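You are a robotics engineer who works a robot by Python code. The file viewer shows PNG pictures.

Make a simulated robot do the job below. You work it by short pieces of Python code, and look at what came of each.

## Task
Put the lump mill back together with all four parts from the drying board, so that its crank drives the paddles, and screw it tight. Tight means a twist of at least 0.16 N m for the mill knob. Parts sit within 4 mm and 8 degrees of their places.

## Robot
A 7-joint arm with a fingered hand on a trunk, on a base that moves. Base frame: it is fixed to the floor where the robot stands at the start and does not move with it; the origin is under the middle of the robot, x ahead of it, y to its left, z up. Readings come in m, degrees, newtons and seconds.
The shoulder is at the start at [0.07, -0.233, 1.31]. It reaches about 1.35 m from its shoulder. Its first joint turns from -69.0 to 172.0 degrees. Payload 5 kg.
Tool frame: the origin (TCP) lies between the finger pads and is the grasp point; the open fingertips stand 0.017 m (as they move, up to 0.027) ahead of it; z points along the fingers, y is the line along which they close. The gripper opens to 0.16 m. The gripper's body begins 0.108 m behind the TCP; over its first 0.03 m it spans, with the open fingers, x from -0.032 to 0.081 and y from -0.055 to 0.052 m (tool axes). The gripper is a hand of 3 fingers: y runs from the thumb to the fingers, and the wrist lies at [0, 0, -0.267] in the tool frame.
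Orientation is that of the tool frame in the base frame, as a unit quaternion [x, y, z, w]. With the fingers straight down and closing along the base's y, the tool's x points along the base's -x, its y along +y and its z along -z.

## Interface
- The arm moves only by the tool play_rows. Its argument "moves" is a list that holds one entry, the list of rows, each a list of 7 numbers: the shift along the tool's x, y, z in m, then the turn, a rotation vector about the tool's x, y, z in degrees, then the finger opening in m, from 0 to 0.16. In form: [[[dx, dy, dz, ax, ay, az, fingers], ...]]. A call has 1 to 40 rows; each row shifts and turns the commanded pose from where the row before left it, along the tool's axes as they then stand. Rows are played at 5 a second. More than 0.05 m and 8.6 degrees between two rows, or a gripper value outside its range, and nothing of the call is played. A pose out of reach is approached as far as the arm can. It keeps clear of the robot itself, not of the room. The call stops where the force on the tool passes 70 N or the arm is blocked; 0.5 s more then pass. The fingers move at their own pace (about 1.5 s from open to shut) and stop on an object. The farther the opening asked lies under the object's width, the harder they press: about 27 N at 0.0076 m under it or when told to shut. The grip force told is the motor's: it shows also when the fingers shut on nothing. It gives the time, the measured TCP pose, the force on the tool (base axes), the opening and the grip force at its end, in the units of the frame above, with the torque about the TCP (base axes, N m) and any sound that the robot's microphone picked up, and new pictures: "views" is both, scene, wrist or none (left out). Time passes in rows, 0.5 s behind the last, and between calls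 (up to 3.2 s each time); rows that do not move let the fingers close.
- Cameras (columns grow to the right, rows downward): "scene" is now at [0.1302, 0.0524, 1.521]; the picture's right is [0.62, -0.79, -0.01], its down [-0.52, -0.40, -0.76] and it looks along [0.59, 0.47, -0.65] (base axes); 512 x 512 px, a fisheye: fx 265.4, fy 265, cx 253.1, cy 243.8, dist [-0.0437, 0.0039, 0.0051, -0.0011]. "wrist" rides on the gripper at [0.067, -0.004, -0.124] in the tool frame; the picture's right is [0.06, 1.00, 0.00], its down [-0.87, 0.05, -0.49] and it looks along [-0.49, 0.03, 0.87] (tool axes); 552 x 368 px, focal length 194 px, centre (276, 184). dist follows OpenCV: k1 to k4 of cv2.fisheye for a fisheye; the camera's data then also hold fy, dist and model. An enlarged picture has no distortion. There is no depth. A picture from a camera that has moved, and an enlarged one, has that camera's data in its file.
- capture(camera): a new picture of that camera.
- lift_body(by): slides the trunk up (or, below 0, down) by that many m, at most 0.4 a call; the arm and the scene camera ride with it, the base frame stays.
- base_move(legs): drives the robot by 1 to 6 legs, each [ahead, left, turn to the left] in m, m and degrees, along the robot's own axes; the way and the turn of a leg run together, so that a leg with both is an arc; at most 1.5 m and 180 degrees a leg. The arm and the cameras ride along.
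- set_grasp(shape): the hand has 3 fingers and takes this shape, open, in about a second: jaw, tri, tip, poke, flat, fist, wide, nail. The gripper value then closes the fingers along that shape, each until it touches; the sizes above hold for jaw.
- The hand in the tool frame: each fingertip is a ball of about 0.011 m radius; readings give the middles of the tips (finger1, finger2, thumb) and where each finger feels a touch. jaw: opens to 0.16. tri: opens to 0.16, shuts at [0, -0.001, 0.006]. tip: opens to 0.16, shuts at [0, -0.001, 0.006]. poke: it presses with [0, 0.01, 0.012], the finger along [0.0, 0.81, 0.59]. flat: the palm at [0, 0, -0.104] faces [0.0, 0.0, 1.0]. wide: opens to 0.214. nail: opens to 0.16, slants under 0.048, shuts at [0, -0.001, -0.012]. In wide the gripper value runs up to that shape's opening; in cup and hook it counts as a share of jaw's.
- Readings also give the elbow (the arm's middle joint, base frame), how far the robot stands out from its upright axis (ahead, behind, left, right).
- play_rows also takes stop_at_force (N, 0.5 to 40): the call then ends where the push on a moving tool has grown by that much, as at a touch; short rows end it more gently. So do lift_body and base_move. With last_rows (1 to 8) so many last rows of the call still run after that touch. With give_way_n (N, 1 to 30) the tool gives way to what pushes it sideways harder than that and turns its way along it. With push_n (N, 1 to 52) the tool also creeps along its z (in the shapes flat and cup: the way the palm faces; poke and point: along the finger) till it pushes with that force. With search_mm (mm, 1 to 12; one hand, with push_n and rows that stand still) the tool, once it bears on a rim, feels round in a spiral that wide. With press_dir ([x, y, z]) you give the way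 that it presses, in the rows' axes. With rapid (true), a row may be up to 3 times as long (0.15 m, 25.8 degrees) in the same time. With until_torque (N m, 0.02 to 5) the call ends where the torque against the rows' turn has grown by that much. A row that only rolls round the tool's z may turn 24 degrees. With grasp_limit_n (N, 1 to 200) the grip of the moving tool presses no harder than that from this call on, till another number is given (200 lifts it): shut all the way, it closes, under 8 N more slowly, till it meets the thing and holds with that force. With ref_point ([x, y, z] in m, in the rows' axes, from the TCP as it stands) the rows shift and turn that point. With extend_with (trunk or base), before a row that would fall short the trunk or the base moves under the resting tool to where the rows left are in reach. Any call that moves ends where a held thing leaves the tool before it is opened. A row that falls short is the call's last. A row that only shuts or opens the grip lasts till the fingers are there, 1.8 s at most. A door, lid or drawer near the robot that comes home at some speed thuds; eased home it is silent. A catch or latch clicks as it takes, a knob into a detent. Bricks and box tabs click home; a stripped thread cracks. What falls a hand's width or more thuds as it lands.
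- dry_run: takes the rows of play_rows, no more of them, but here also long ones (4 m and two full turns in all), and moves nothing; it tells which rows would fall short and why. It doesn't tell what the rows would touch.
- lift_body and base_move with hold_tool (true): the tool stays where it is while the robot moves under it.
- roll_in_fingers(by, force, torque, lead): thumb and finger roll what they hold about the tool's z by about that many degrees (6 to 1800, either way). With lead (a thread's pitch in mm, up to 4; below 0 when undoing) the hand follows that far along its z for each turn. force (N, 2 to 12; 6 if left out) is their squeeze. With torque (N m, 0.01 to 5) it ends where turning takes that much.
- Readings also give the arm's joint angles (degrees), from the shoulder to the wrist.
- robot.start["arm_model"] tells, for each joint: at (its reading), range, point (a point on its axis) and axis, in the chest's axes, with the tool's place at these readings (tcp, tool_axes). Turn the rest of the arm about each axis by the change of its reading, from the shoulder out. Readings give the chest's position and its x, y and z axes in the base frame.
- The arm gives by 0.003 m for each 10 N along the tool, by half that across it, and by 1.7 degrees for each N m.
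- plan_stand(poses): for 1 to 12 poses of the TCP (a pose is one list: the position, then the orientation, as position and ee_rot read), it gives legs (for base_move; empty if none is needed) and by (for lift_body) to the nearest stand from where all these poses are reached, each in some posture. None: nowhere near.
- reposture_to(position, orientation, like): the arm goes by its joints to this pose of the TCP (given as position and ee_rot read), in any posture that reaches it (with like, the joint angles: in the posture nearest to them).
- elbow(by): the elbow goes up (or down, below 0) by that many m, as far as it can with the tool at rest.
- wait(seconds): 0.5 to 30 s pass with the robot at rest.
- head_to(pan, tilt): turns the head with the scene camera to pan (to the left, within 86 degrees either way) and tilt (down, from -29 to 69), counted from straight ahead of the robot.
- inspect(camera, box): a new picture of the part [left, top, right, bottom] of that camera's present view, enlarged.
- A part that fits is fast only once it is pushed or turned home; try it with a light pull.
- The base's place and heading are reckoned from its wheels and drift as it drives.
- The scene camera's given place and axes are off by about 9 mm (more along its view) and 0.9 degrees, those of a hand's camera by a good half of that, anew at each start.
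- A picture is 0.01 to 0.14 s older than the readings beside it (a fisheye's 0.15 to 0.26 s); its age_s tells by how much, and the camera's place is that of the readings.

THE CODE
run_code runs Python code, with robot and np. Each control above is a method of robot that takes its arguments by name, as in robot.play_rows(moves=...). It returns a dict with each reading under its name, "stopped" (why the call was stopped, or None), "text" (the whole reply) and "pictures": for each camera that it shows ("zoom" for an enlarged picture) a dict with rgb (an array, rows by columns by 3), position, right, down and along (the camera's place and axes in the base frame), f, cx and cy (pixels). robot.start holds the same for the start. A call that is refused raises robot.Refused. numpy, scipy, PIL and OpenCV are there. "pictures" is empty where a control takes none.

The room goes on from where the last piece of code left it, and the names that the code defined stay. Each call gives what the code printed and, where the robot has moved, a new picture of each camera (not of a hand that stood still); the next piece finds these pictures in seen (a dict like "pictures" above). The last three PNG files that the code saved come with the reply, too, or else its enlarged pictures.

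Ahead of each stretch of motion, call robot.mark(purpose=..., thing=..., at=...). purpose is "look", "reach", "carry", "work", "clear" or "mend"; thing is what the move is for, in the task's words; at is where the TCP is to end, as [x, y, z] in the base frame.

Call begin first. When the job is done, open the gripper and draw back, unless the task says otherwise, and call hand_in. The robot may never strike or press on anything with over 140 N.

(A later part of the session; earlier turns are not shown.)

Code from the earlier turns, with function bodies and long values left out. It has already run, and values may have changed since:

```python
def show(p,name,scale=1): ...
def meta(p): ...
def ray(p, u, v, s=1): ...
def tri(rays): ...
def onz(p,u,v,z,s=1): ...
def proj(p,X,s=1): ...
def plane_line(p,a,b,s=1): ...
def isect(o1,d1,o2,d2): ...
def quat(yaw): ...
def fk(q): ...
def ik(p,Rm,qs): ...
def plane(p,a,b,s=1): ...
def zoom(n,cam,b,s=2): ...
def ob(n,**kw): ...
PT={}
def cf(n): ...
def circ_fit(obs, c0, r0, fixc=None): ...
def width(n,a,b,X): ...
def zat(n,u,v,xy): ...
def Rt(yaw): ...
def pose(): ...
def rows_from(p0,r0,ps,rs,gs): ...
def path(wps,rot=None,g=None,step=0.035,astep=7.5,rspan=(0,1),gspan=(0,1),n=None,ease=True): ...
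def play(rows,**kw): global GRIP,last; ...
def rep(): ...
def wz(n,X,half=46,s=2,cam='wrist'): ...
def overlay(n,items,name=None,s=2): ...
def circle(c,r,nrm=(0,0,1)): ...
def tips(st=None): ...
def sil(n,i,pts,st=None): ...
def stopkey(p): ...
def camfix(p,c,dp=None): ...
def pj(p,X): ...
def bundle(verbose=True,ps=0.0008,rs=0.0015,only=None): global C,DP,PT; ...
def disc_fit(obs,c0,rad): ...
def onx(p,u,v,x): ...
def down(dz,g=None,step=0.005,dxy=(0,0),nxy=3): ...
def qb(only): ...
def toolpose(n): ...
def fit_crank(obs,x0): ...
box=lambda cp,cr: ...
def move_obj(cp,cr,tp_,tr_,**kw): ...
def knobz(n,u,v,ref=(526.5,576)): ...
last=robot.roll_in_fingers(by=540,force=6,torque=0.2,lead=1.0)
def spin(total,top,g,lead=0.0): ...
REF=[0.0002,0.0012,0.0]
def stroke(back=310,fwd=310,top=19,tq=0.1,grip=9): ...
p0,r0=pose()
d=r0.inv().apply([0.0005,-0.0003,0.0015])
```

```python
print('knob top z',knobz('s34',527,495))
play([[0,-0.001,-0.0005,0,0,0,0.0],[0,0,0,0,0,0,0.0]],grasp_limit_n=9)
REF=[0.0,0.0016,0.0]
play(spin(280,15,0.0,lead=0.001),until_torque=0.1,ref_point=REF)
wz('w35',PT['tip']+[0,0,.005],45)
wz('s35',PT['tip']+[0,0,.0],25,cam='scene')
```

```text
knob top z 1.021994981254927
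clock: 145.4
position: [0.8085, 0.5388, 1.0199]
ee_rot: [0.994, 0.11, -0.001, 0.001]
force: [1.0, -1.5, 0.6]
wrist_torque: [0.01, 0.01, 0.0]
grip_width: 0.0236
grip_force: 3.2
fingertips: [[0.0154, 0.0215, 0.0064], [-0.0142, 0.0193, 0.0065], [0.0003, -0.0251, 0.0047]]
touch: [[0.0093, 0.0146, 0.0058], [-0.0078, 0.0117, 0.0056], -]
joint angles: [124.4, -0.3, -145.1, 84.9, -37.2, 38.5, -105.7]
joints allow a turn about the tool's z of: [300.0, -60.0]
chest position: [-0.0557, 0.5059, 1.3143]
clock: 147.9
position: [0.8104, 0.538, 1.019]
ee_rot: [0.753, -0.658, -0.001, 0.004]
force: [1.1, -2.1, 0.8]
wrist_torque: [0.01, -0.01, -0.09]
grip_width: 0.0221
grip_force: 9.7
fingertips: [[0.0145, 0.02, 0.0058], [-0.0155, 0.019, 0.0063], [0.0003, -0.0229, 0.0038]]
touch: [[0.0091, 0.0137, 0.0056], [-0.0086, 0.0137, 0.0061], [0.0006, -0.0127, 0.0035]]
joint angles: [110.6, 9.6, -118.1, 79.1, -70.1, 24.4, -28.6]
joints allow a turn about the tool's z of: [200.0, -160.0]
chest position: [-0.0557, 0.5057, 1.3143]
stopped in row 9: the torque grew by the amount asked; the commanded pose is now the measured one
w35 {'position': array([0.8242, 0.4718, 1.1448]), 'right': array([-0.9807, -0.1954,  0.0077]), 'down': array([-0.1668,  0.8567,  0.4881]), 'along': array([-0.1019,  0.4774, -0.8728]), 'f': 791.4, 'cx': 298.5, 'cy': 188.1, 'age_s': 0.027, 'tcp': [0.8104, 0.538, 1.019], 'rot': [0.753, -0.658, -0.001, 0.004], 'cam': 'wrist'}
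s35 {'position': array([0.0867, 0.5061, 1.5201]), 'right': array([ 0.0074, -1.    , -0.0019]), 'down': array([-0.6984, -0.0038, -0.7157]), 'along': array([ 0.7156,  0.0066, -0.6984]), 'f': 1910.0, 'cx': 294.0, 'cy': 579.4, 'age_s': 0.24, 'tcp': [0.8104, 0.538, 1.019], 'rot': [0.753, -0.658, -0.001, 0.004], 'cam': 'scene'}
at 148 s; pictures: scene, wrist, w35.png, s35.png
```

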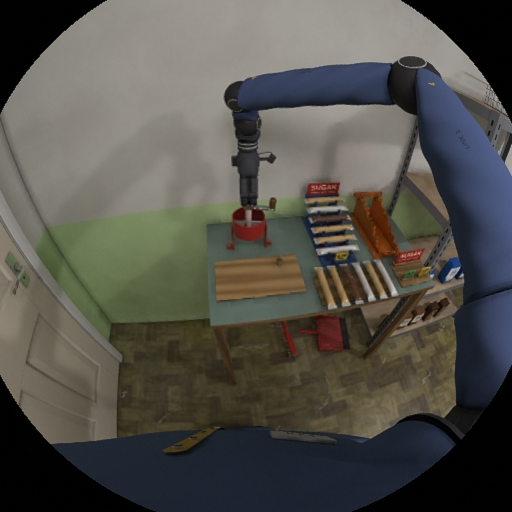

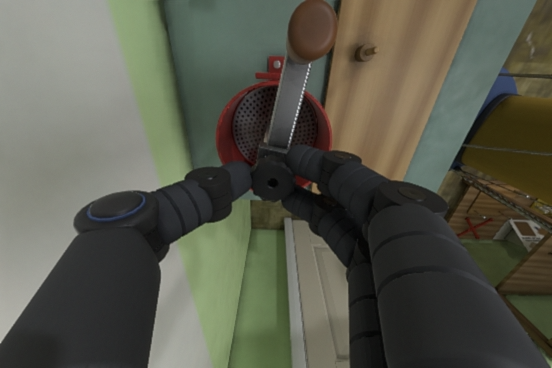

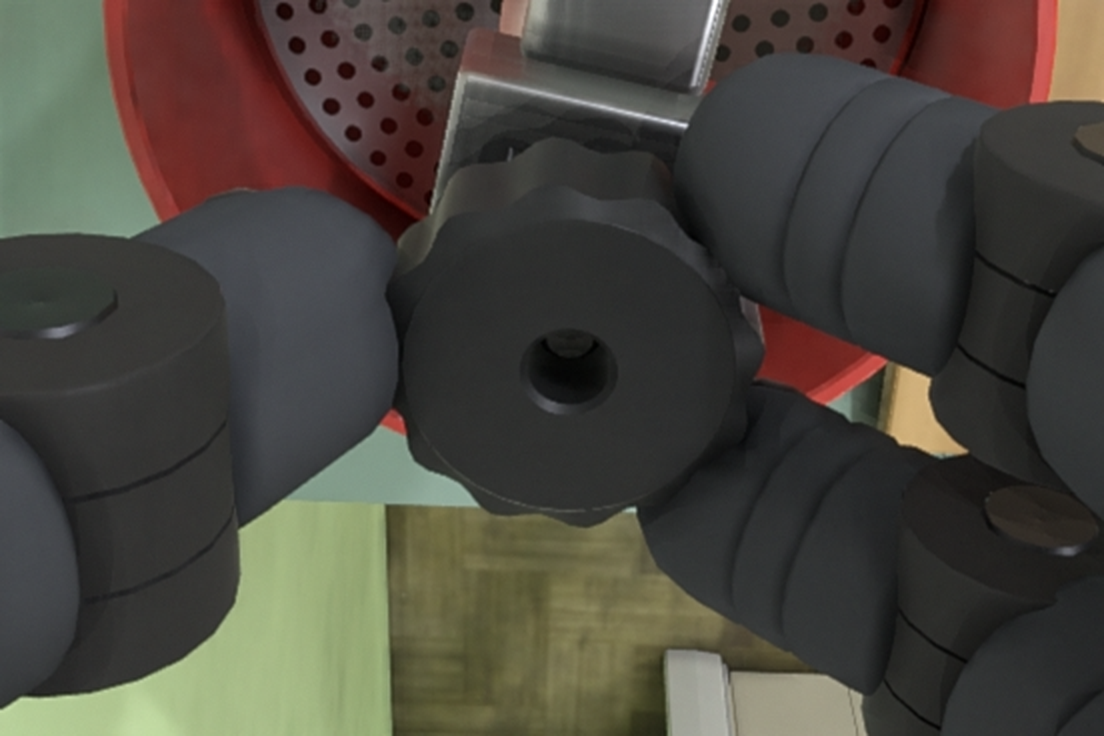

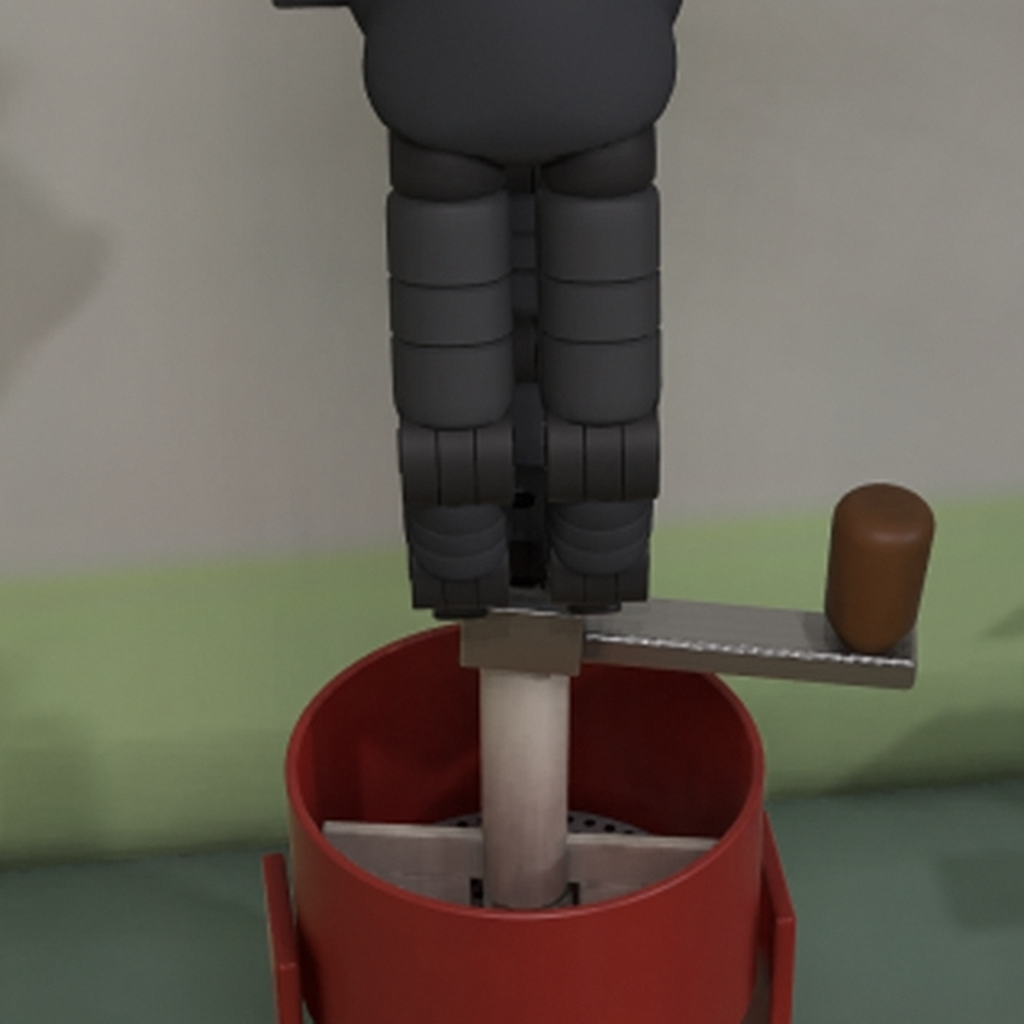

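```python
play([[0,0,0,0,0,1.0,0.0]]*4,until_torque=0.15,ref_point=REF,grasp_limit_n=16)
T=[]
for i in range(3):
    r=robot.wait(seconds=0.5);T.append(r['wrist_torque'][2])
print(T,r['text'])
```

```text
clock: 149.1
position: [0.8106, 0.5376, 1.0189]
ee_rot: [0.73, -0.683, -0.001, 0.002]
force: [2.4, -1.4, 0.0]
wrist_torque: [-0.02, 0.01, 0.14]
grip_width: 0.0222
grip_force: 15.5
fingertips: [[0.0142, 0.0184, 0.0063], [-0.0155, 0.019, 0.0063], [-0.0004, -0.0221, 0.0039]]
touch: [[0.0089, 0.0136, 0.0061], [-0.0101, 0.0131, 0.0055], [0.0012, -0.0134, 0.0049]]
joint angles: [110.3, 10.0, -117.3, 79.2, -70.6, 23.9, -24.8]
joints allow a turn about the tool's z of: [200.0, -160.0]
chest position: [-0.0547, 0.5049, 1.3142]
[0.14, 0.12, 0.11] clock: 150.6
position: [0.8105, 0.5376, 1.0189]
ee_rot: [0.73, -0.683, -0.001, 0.002]
force: [2.3, -1.1, 0.0]
mean force: [2.22, -0.81, 1.01]
wrist_torque: [0.01, 0.0, 0.11]
grip_width: 0.0222
grip_force: 15.2
shape: tip
fingertips: [[0.0142, 0.0184, 0.0063], [-0.0155, 0.019, 0.0063], [-0.0004, -0.0221, 0.0039]]
touch: [[0.0082, 0.0139, 0.0058], [-0.0099, 0.0136, 0.0062], [0.0012, -0.0126, 0.0038]]
joint angles: [110.3, 10.0, -117.3, 79.2, -70.6, 23.9, -24.9]
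elbow: [0.5398, 0.2129, 1.4901]
trunk travel left (down, up): [-0.705, 0.235]
robot x, y, heading: [-0.0645, 0.5089, 0.6]
stands out: [0.951, 0.28, 0.28, 0.396]
chest position: [-0.0547, 0.505, 1.3142]
chest axes: [[1.0, 0.0075, -0.0057], [-0.0075, 1.0, 0.0021], [0.0057, -0.0021, 1.0]]
head pan, tilt: [0.0, 44.0]
at 151 s; pictures: scene, wrist
```

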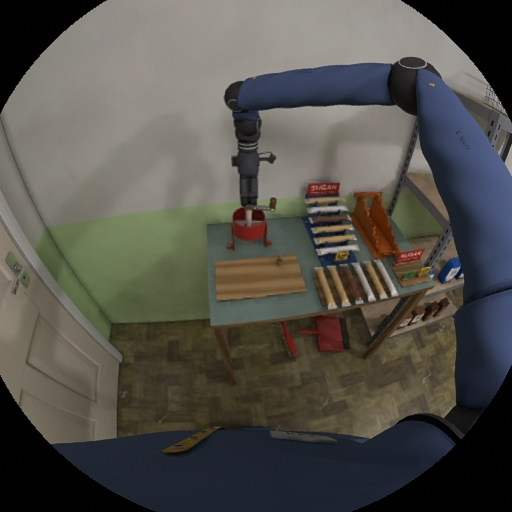

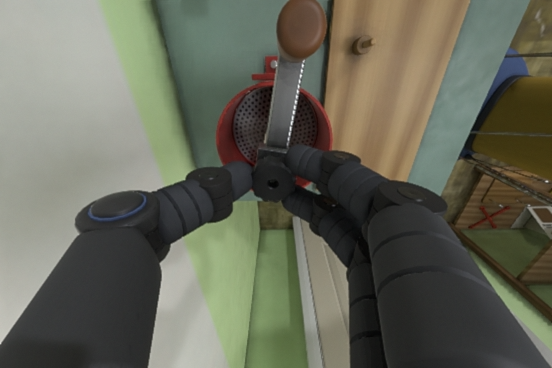

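```python
wz('w36',PT['tip']+[0,0,.005],45)
play([[0,0,0,0,0,1.5,0.0]]*30,until_torque=0.11,ref_point=REF)
T=[last['wrist_torque'][2]]
for i in range(2):
    r=robot.wait(seconds=0.5);T.append(r['wrist_torque'][2])
print(T)
wz('w37',PT['tip']+[0,0,.005],45)
```

```text
w36 {'position': array([0.8198, 0.4704, 1.145 ]), 'right': array([-0.9915, -0.1298,  0.0051]), 'down': array([-0.1107,  0.8649,  0.4896]), 'along': array([-0.068 ,  0.4849, -0.872 ]), 'f': 791.4, 'cx': 298.5, 'cy': 188.1, 'age_s': 0.021, 'tcp': [0.8106, 0.5376, 1.0189], 'rot': [0.73, -0.683, -0.001, 0.002], 'cam': 'wrist'}
clock: 151.7
position: [0.81, 0.5376, 1.0186]
ee_rot: [0.717, -0.697, -0.003, 0.003]
force: [0.1, 0.3, 0.6]
wrist_torque: [-0.05, 0.0, 0.17]
grip_width: 0.0222
grip_force: 15.7
fingertips: [[0.0142, 0.0184, 0.0063], [-0.0155, 0.019, 0.0063], [-0.0004, -0.0221, 0.0039]]
touch: [[0.0093, 0.0138, 0.0064], [-0.0102, 0.0126, 0.0054], [0.0008, -0.013, 0.004]]
joint angles: [110.0, 10.1, -116.9, 79.1, -71.0, 23.7, -23.0]
joints allow a turn about the tool's z of: [200.0, -160.0]
chest position: [-0.0548, 0.5051, 1.3141]
stopped in row 4: the torque grew by the amount asked; the commanded pose is now the measured one
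[0.17, 0.18, 0.17]
w37 {'position': array([0.8178, 0.4686, 1.1442]), 'right': array([-0.9959, -0.0903,  0.0057]), 'down': array([-0.076 ,  0.868 ,  0.4907]), 'along': array([-0.0493,  0.4882, -0.8713]), 'f': 791.4, 'cx': 294.4, 'cy': 179.9, 'age_s': 0.04, 'tcp': [0.81, 0.5376, 1.0186], 'rot': [0.717, -0.697, -0.003, 0.003], 'cam': 'wrist'}
at 153 s; pictures: scene, wrist, w36.png, w37.png
```

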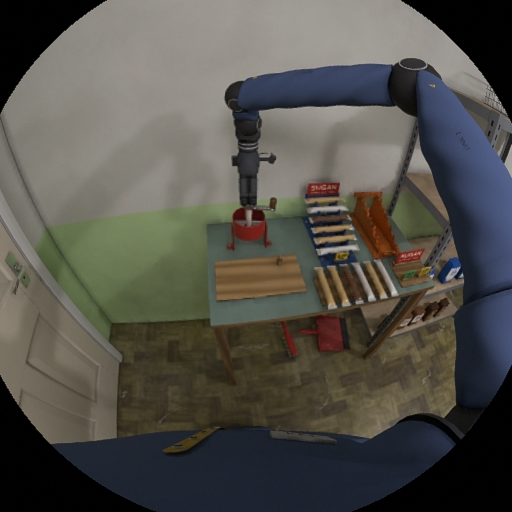

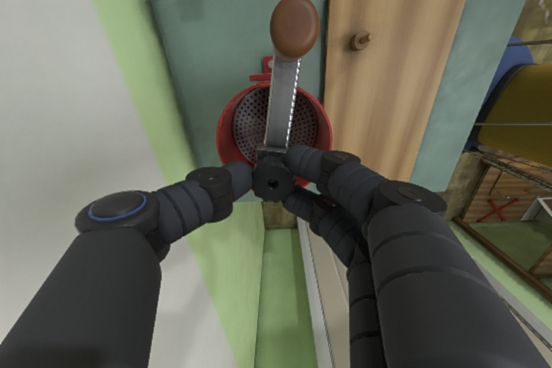

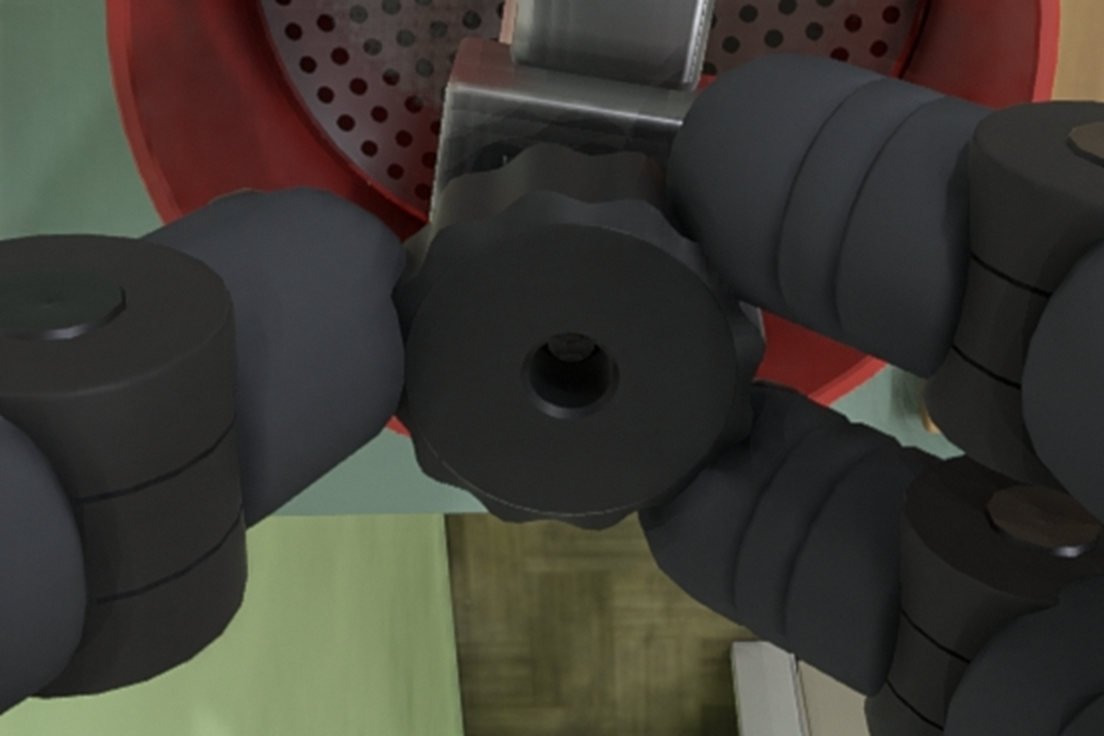

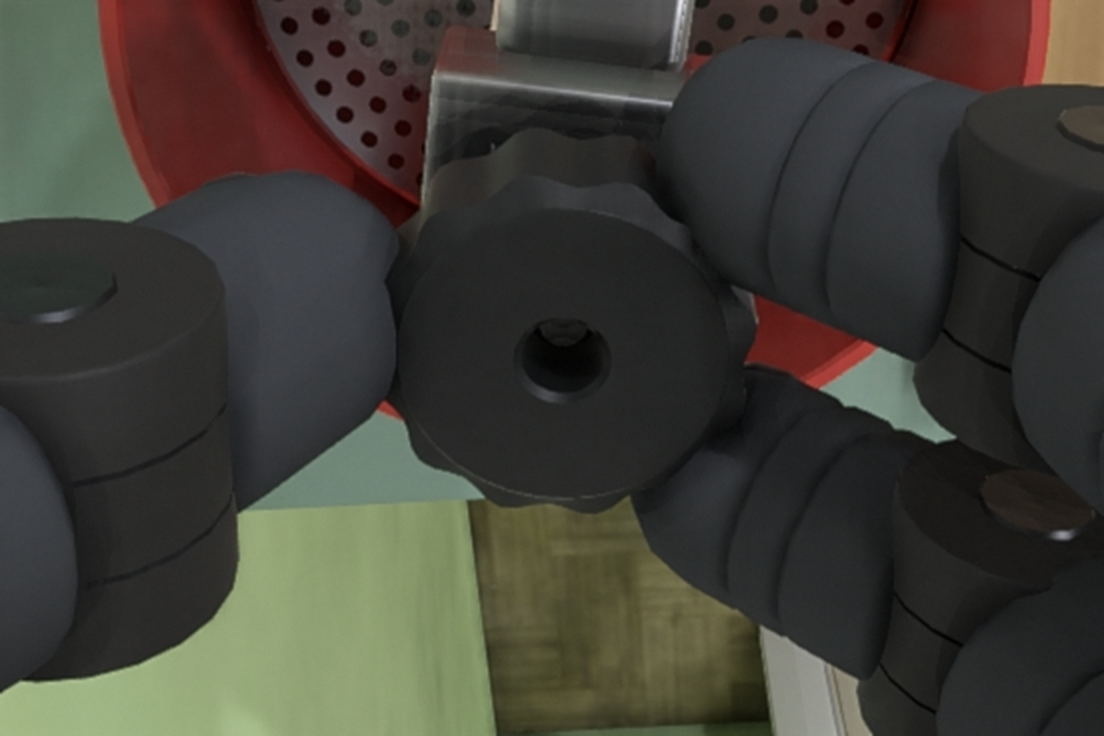

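```python
play([[0,0,0,0,0,0.5,0.0]]*4+[[0,0,0,0,0,0,0.0]]*2,ref_point=REF)
T=[last['wrist_torque'][2]]
for i in range(2):
    r=robot.wait(seconds=0.5);T.append(r['wrist_torque'][2])
print(T,[l for l in r['text'].split('\n') if 'sound' in l or 'hear' in l])
wz('w38',PT['tip']+[0,0,.005],45)
```

```text
clock: 154.0
position: [0.8099, 0.5374, 1.0185]
ee_rot: [0.708, -0.706, -0.003, 0.002]
force: [2.8, 1.3, 0.7]
mean force: [1.83, 0.07, 0.0]
wrist_torque: [0.01, -0.02, 0.28]
grip_width: 0.0222
grip_force: 15.8
fingertips: [[0.0142, 0.0184, 0.0063], [-0.0155, 0.019, 0.0063], [-0.0004, -0.0221, 0.0039]]
touch: [[0.0093, 0.014, 0.0061], [-0.0095, 0.0126, 0.006], [0.0014, -0.0126, 0.0041]]
joint angles: [109.9, 10.3, -116.6, 79.1, -71.2, 23.5, -21.6]
joints allow a turn about the tool's z of: [190.0, -170.0]
chest position: [-0.0544, 0.5051, 1.3141]
[0.28, 0.27, 0.27] []
w38 {'position': array([0.8165, 0.4685, 1.1447]), 'right': array([-0.998 , -0.0632,  0.007 ]), 'down': array([-0.0515,  0.8678,  0.4943]), 'along': array([-0.0373,  0.4929, -0.8693]), 'f': 791.4, 'cx': 290.3, 'cy': 184.0, 'age_s': 0.035, 'tcp': [0.8099, 0.5374, 1.0185], 'rot': [0.708, -0.706, -0.003, 0.002], 'cam': 'wrist'}
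at 155 s; pictures: scene, wrist, w38.png
```

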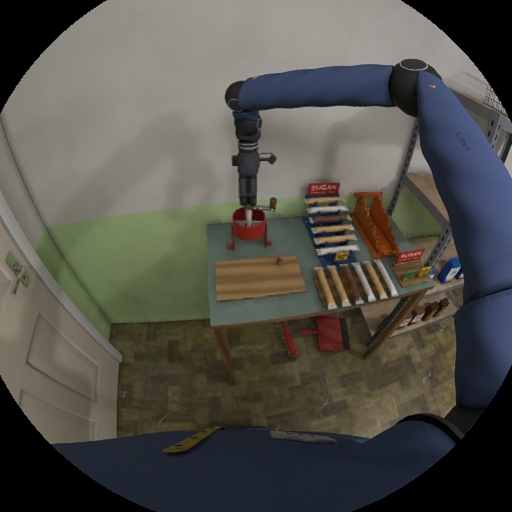

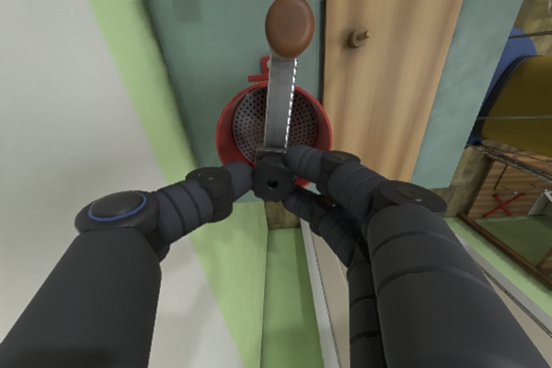

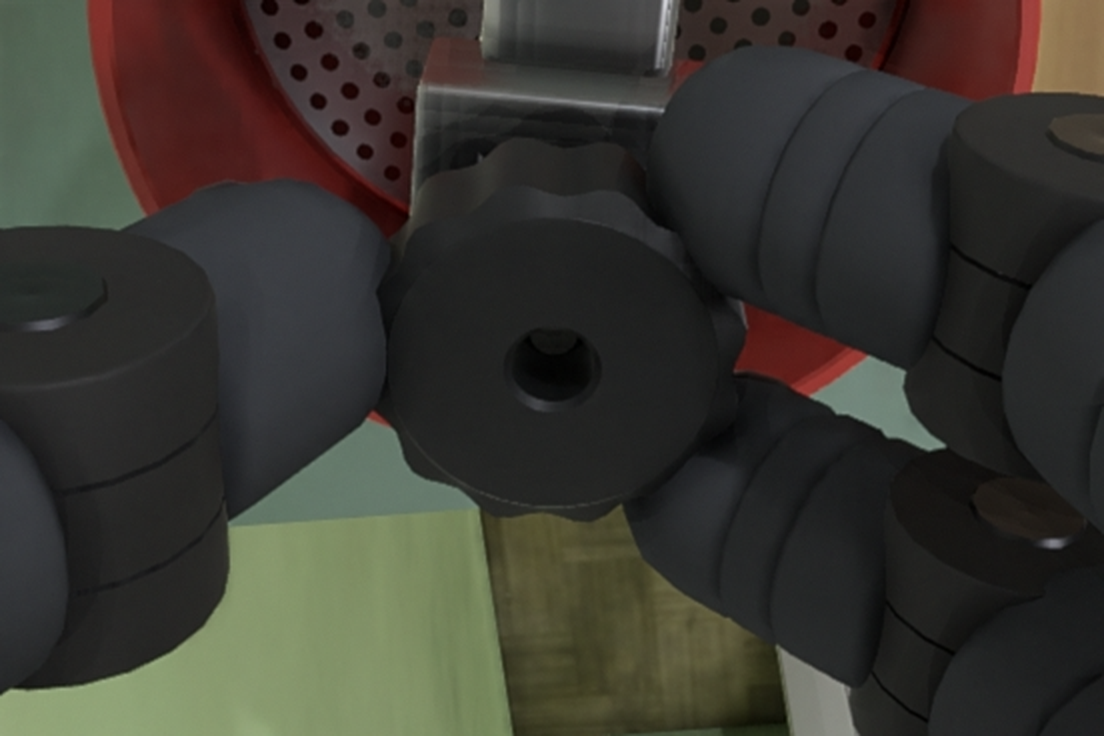

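```python
p0,r0=pose()
robot.mark(purpose='clear',thing='mill knob',at=[0.70,0.47,1.17])
play([[0,0,0,0,0,0,0.036],[0,0,0,0,0,0,0.042]],grasp_limit_n=200)
play(path([p0+[0,0,.05],[0.775,0.52,1.135],[0.70,0.47,1.17]],Rt(50),0.10,rspan=(.3,1),gspan=(.3,1),n=10))
wz('sF',[.808,.525,.945],28,cam='scene')
wz('wF',[.808,.525,.96],50)
zoom('sAll','scene',[195,170,435,330])
```

```text
clock: 156.6
position: [0.8101, 0.537, 1.0204]
ee_rot: [-0.705, 0.709, 0.003, -0.002]
force: [-0.1, -0.1, 0.2]
mean force: [0.72, -0.04, -0.23]
wrist_torque: [0.02, 0.04, -0.01]
grip_width: 0.0425
grip_force: 0.0
fingertips: [[0.0148, 0.0315, 0.0056], [-0.015, 0.0308, 0.0053], [0.0001, -0.0332, 0.0053]]
joint angles: [109.8, 10.3, -116.5, 79.1, -71.3, 23.5, -21.2]
joints allow a turn about the tool's z of: [190.0, -170.0]
chest position: [-0.055, 0.5051, 1.3142]
clock: 159.2
position: [0.6988, 0.4723, 1.1681]
ee_rot: [-0.422, 0.907, -0.002, 0.001]
force: [-0.1, 0.1, 0.9]
wrist_torque: [-0.03, 0.0, 0.01]
grip_width: 0.0971
grip_force: 0.2
fingertips: [[0.0156, 0.0607, 0.006], [-0.0152, 0.0602, 0.0061], [-0.0003, -0.0618, 0.0045]]
joint angles: [127.1, 19.6, -118.3, 99.9, -69.8, 31.2, 27.7]
joints allow a turn about the tool's z of: [140.0, -210.0]
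chest position: [-0.057, 0.5049, 1.3132]
sF {'position': array([0.086 , 0.505 , 1.5195]), 'right': array([ 0.0073, -1.    , -0.0026]), 'down': array([-0.6981, -0.0032, -0.716 ]), 'along': array([ 0.716 ,  0.007 , -0.6981]), 'f': 1910.0, 'cx': 264.0, 'cy': 460.6, 'age_s': 0.217, 'tcp': [0.6988, 0.4723, 1.1681], 'rot': [-0.422, 0.907, -0.002, 0.001], 'cam': 'scene'}
wF {'position': array([0.6594, 0.4168, 1.2946]), 'right': array([-0.804 ,  0.5947, -0.0043]), 'down': array([0.5155, 0.7006, 0.4934]), 'along': array([ 0.2964,  0.3944, -0.8698]), 'f': 712.3, 'cx': 390.1, 'cy': 206.1, 'age_s': 0.038, 'tcp': [0.6988, 0.4723, 1.1681], 'rot': [-0.422, 0.907, -0.002, 0.001], 'cam': 'wrist'}
sAll {'position': array([0.086 , 0.505 , 1.5195]), 'right': array([ 0.0073, -1.    , -0.0026]), 'down': array([-0.6981, -0.0032, -0.716 ]), 'along': array([ 0.716 ,  0.007 , -0.6981]), 'f': 456.6, 'cx': 106.0, 'cy': 240.6, 'age_s': 0.217, 'tcp': [0.6988, 0.4723, 1.1681], 'rot': [-0.422, 0.907, -0.002, 0.001], 'cam': 'scene'}
at 159 s; pictures: scene, wrist, sF.png, wF.png, sAll.png
```

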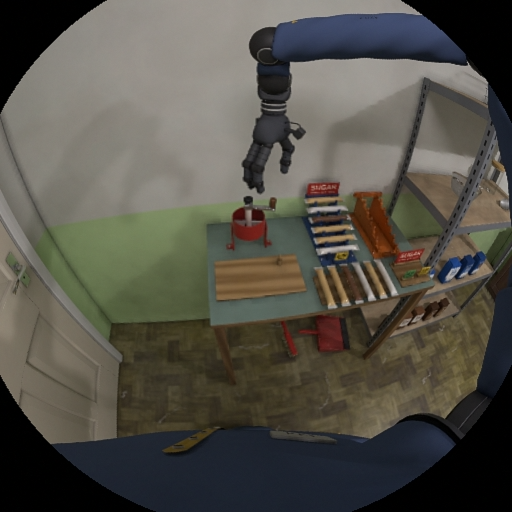

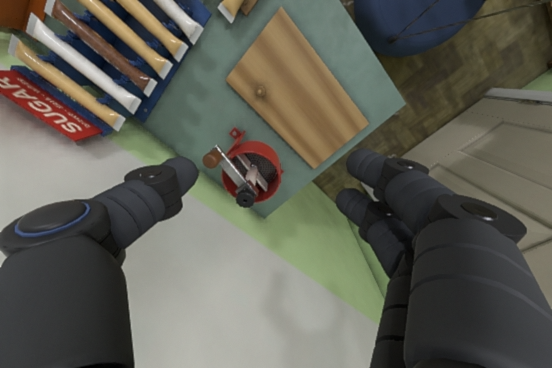

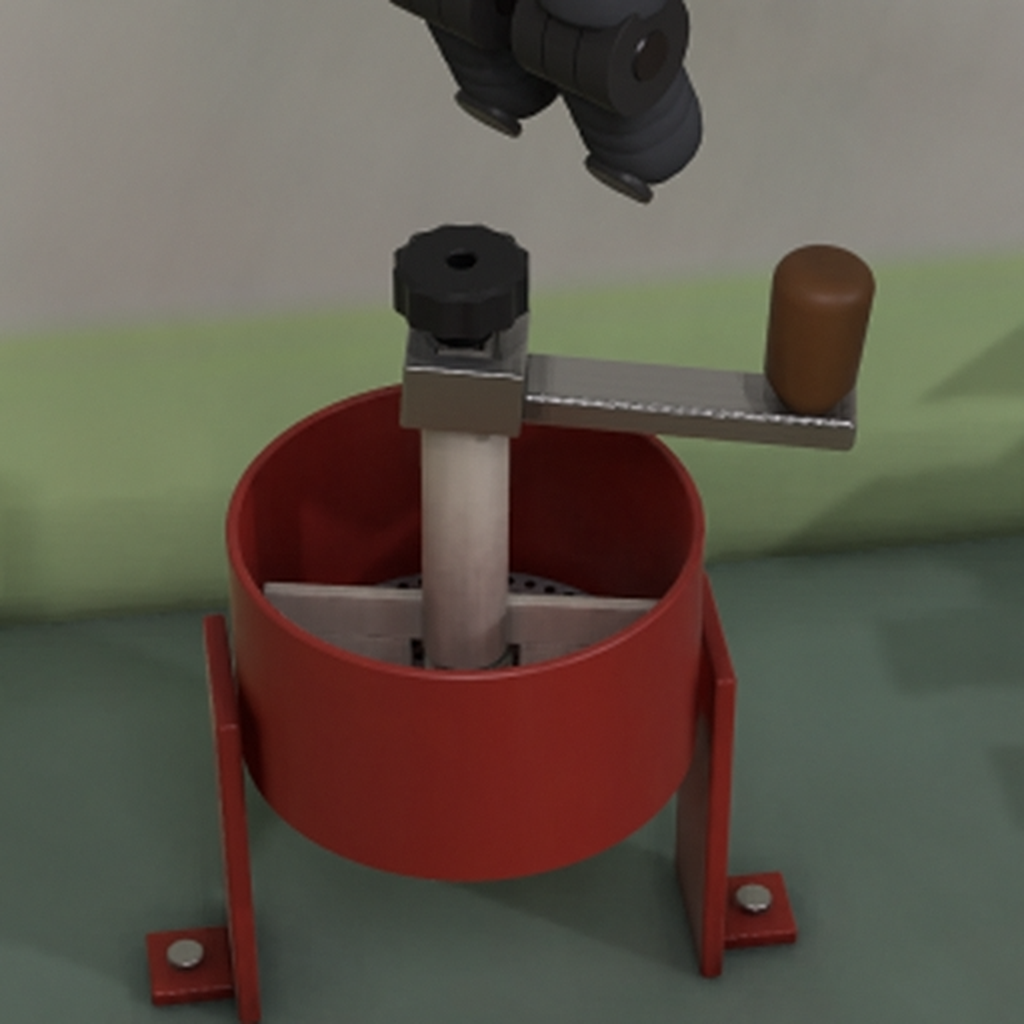

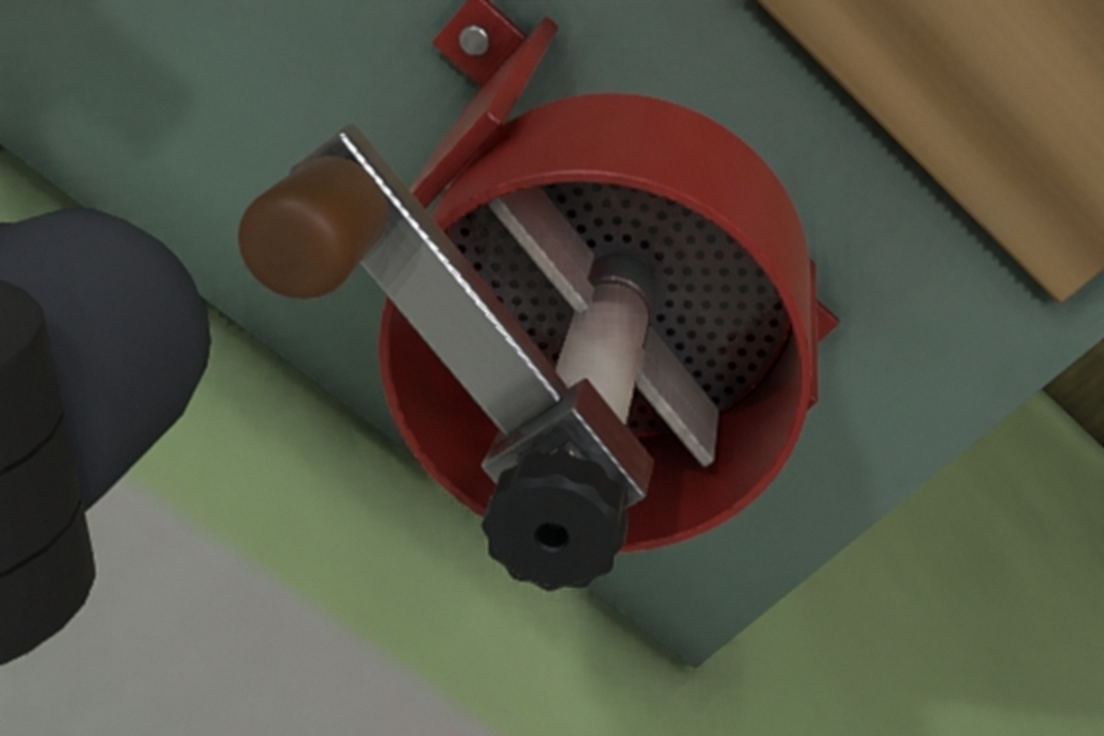

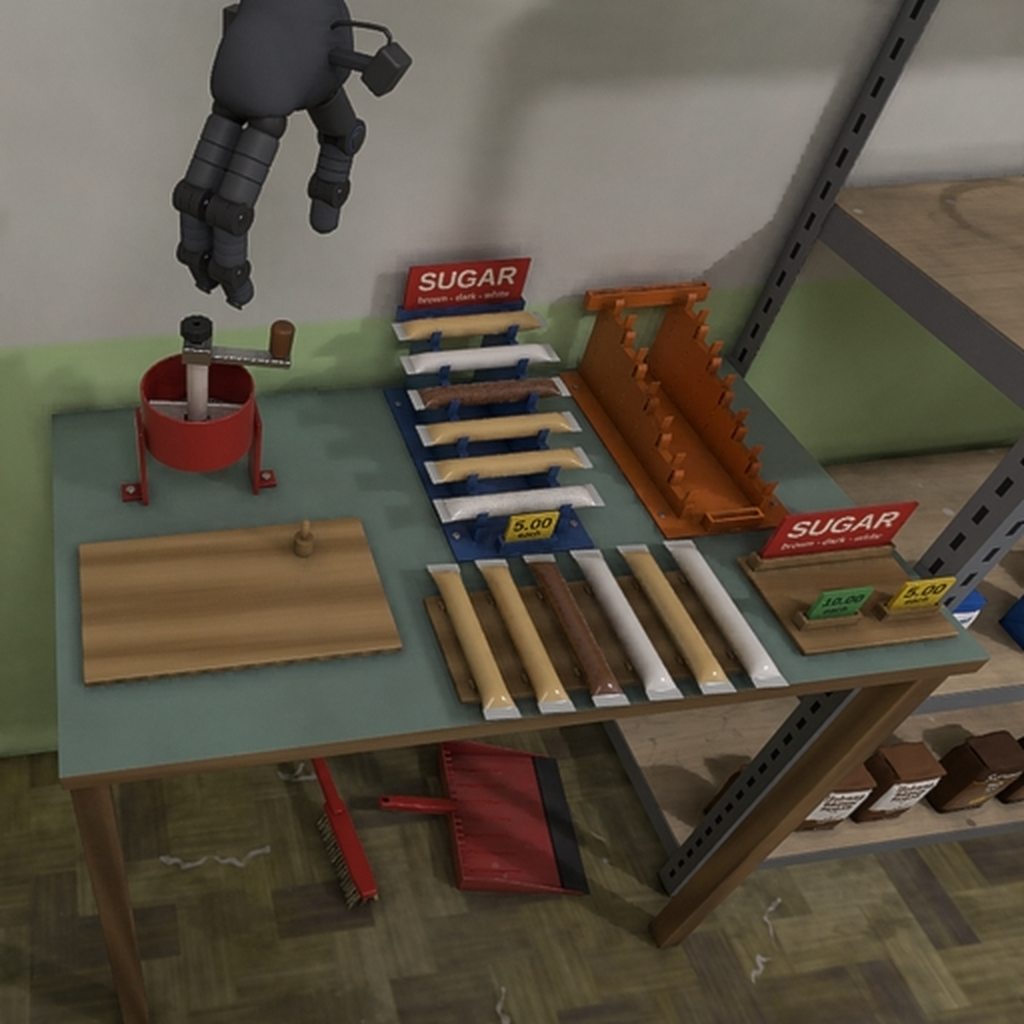

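```python
kt,e=tri([ray(cf('sF'),461,260,2),ray(cf('wF'),552,536,2)])
print('knob top',kt,e,'post shoulder',PT['sh'],'knob height',PT['knob'][2]-PT['bNR'][2])
a,_=tri([ray(cf('sF'),853,425,2),ray(cf('wF'),341,134,2)]);b,_=tri([ray(cf('sF'),526,397,2),ray(cf('wF'),560,398,2)])
print('crank droop deg',np.degrees(np.arctan2((b-a)[2],np.linalg.norm((a-b)[:2]))))
```

```text
knob top [0.8081 0.5376 1.0204] [0.00040312033184846177, 0.00040312033184837775] post shoulder [0.8083 0.5374 0.9994] knob height 0.021062075422555115
crank droop deg 4.04032697093519
at 159 s; pictures: none, as the robot has not moved
```

Request:
hand_in()

```text
Handed in.
```

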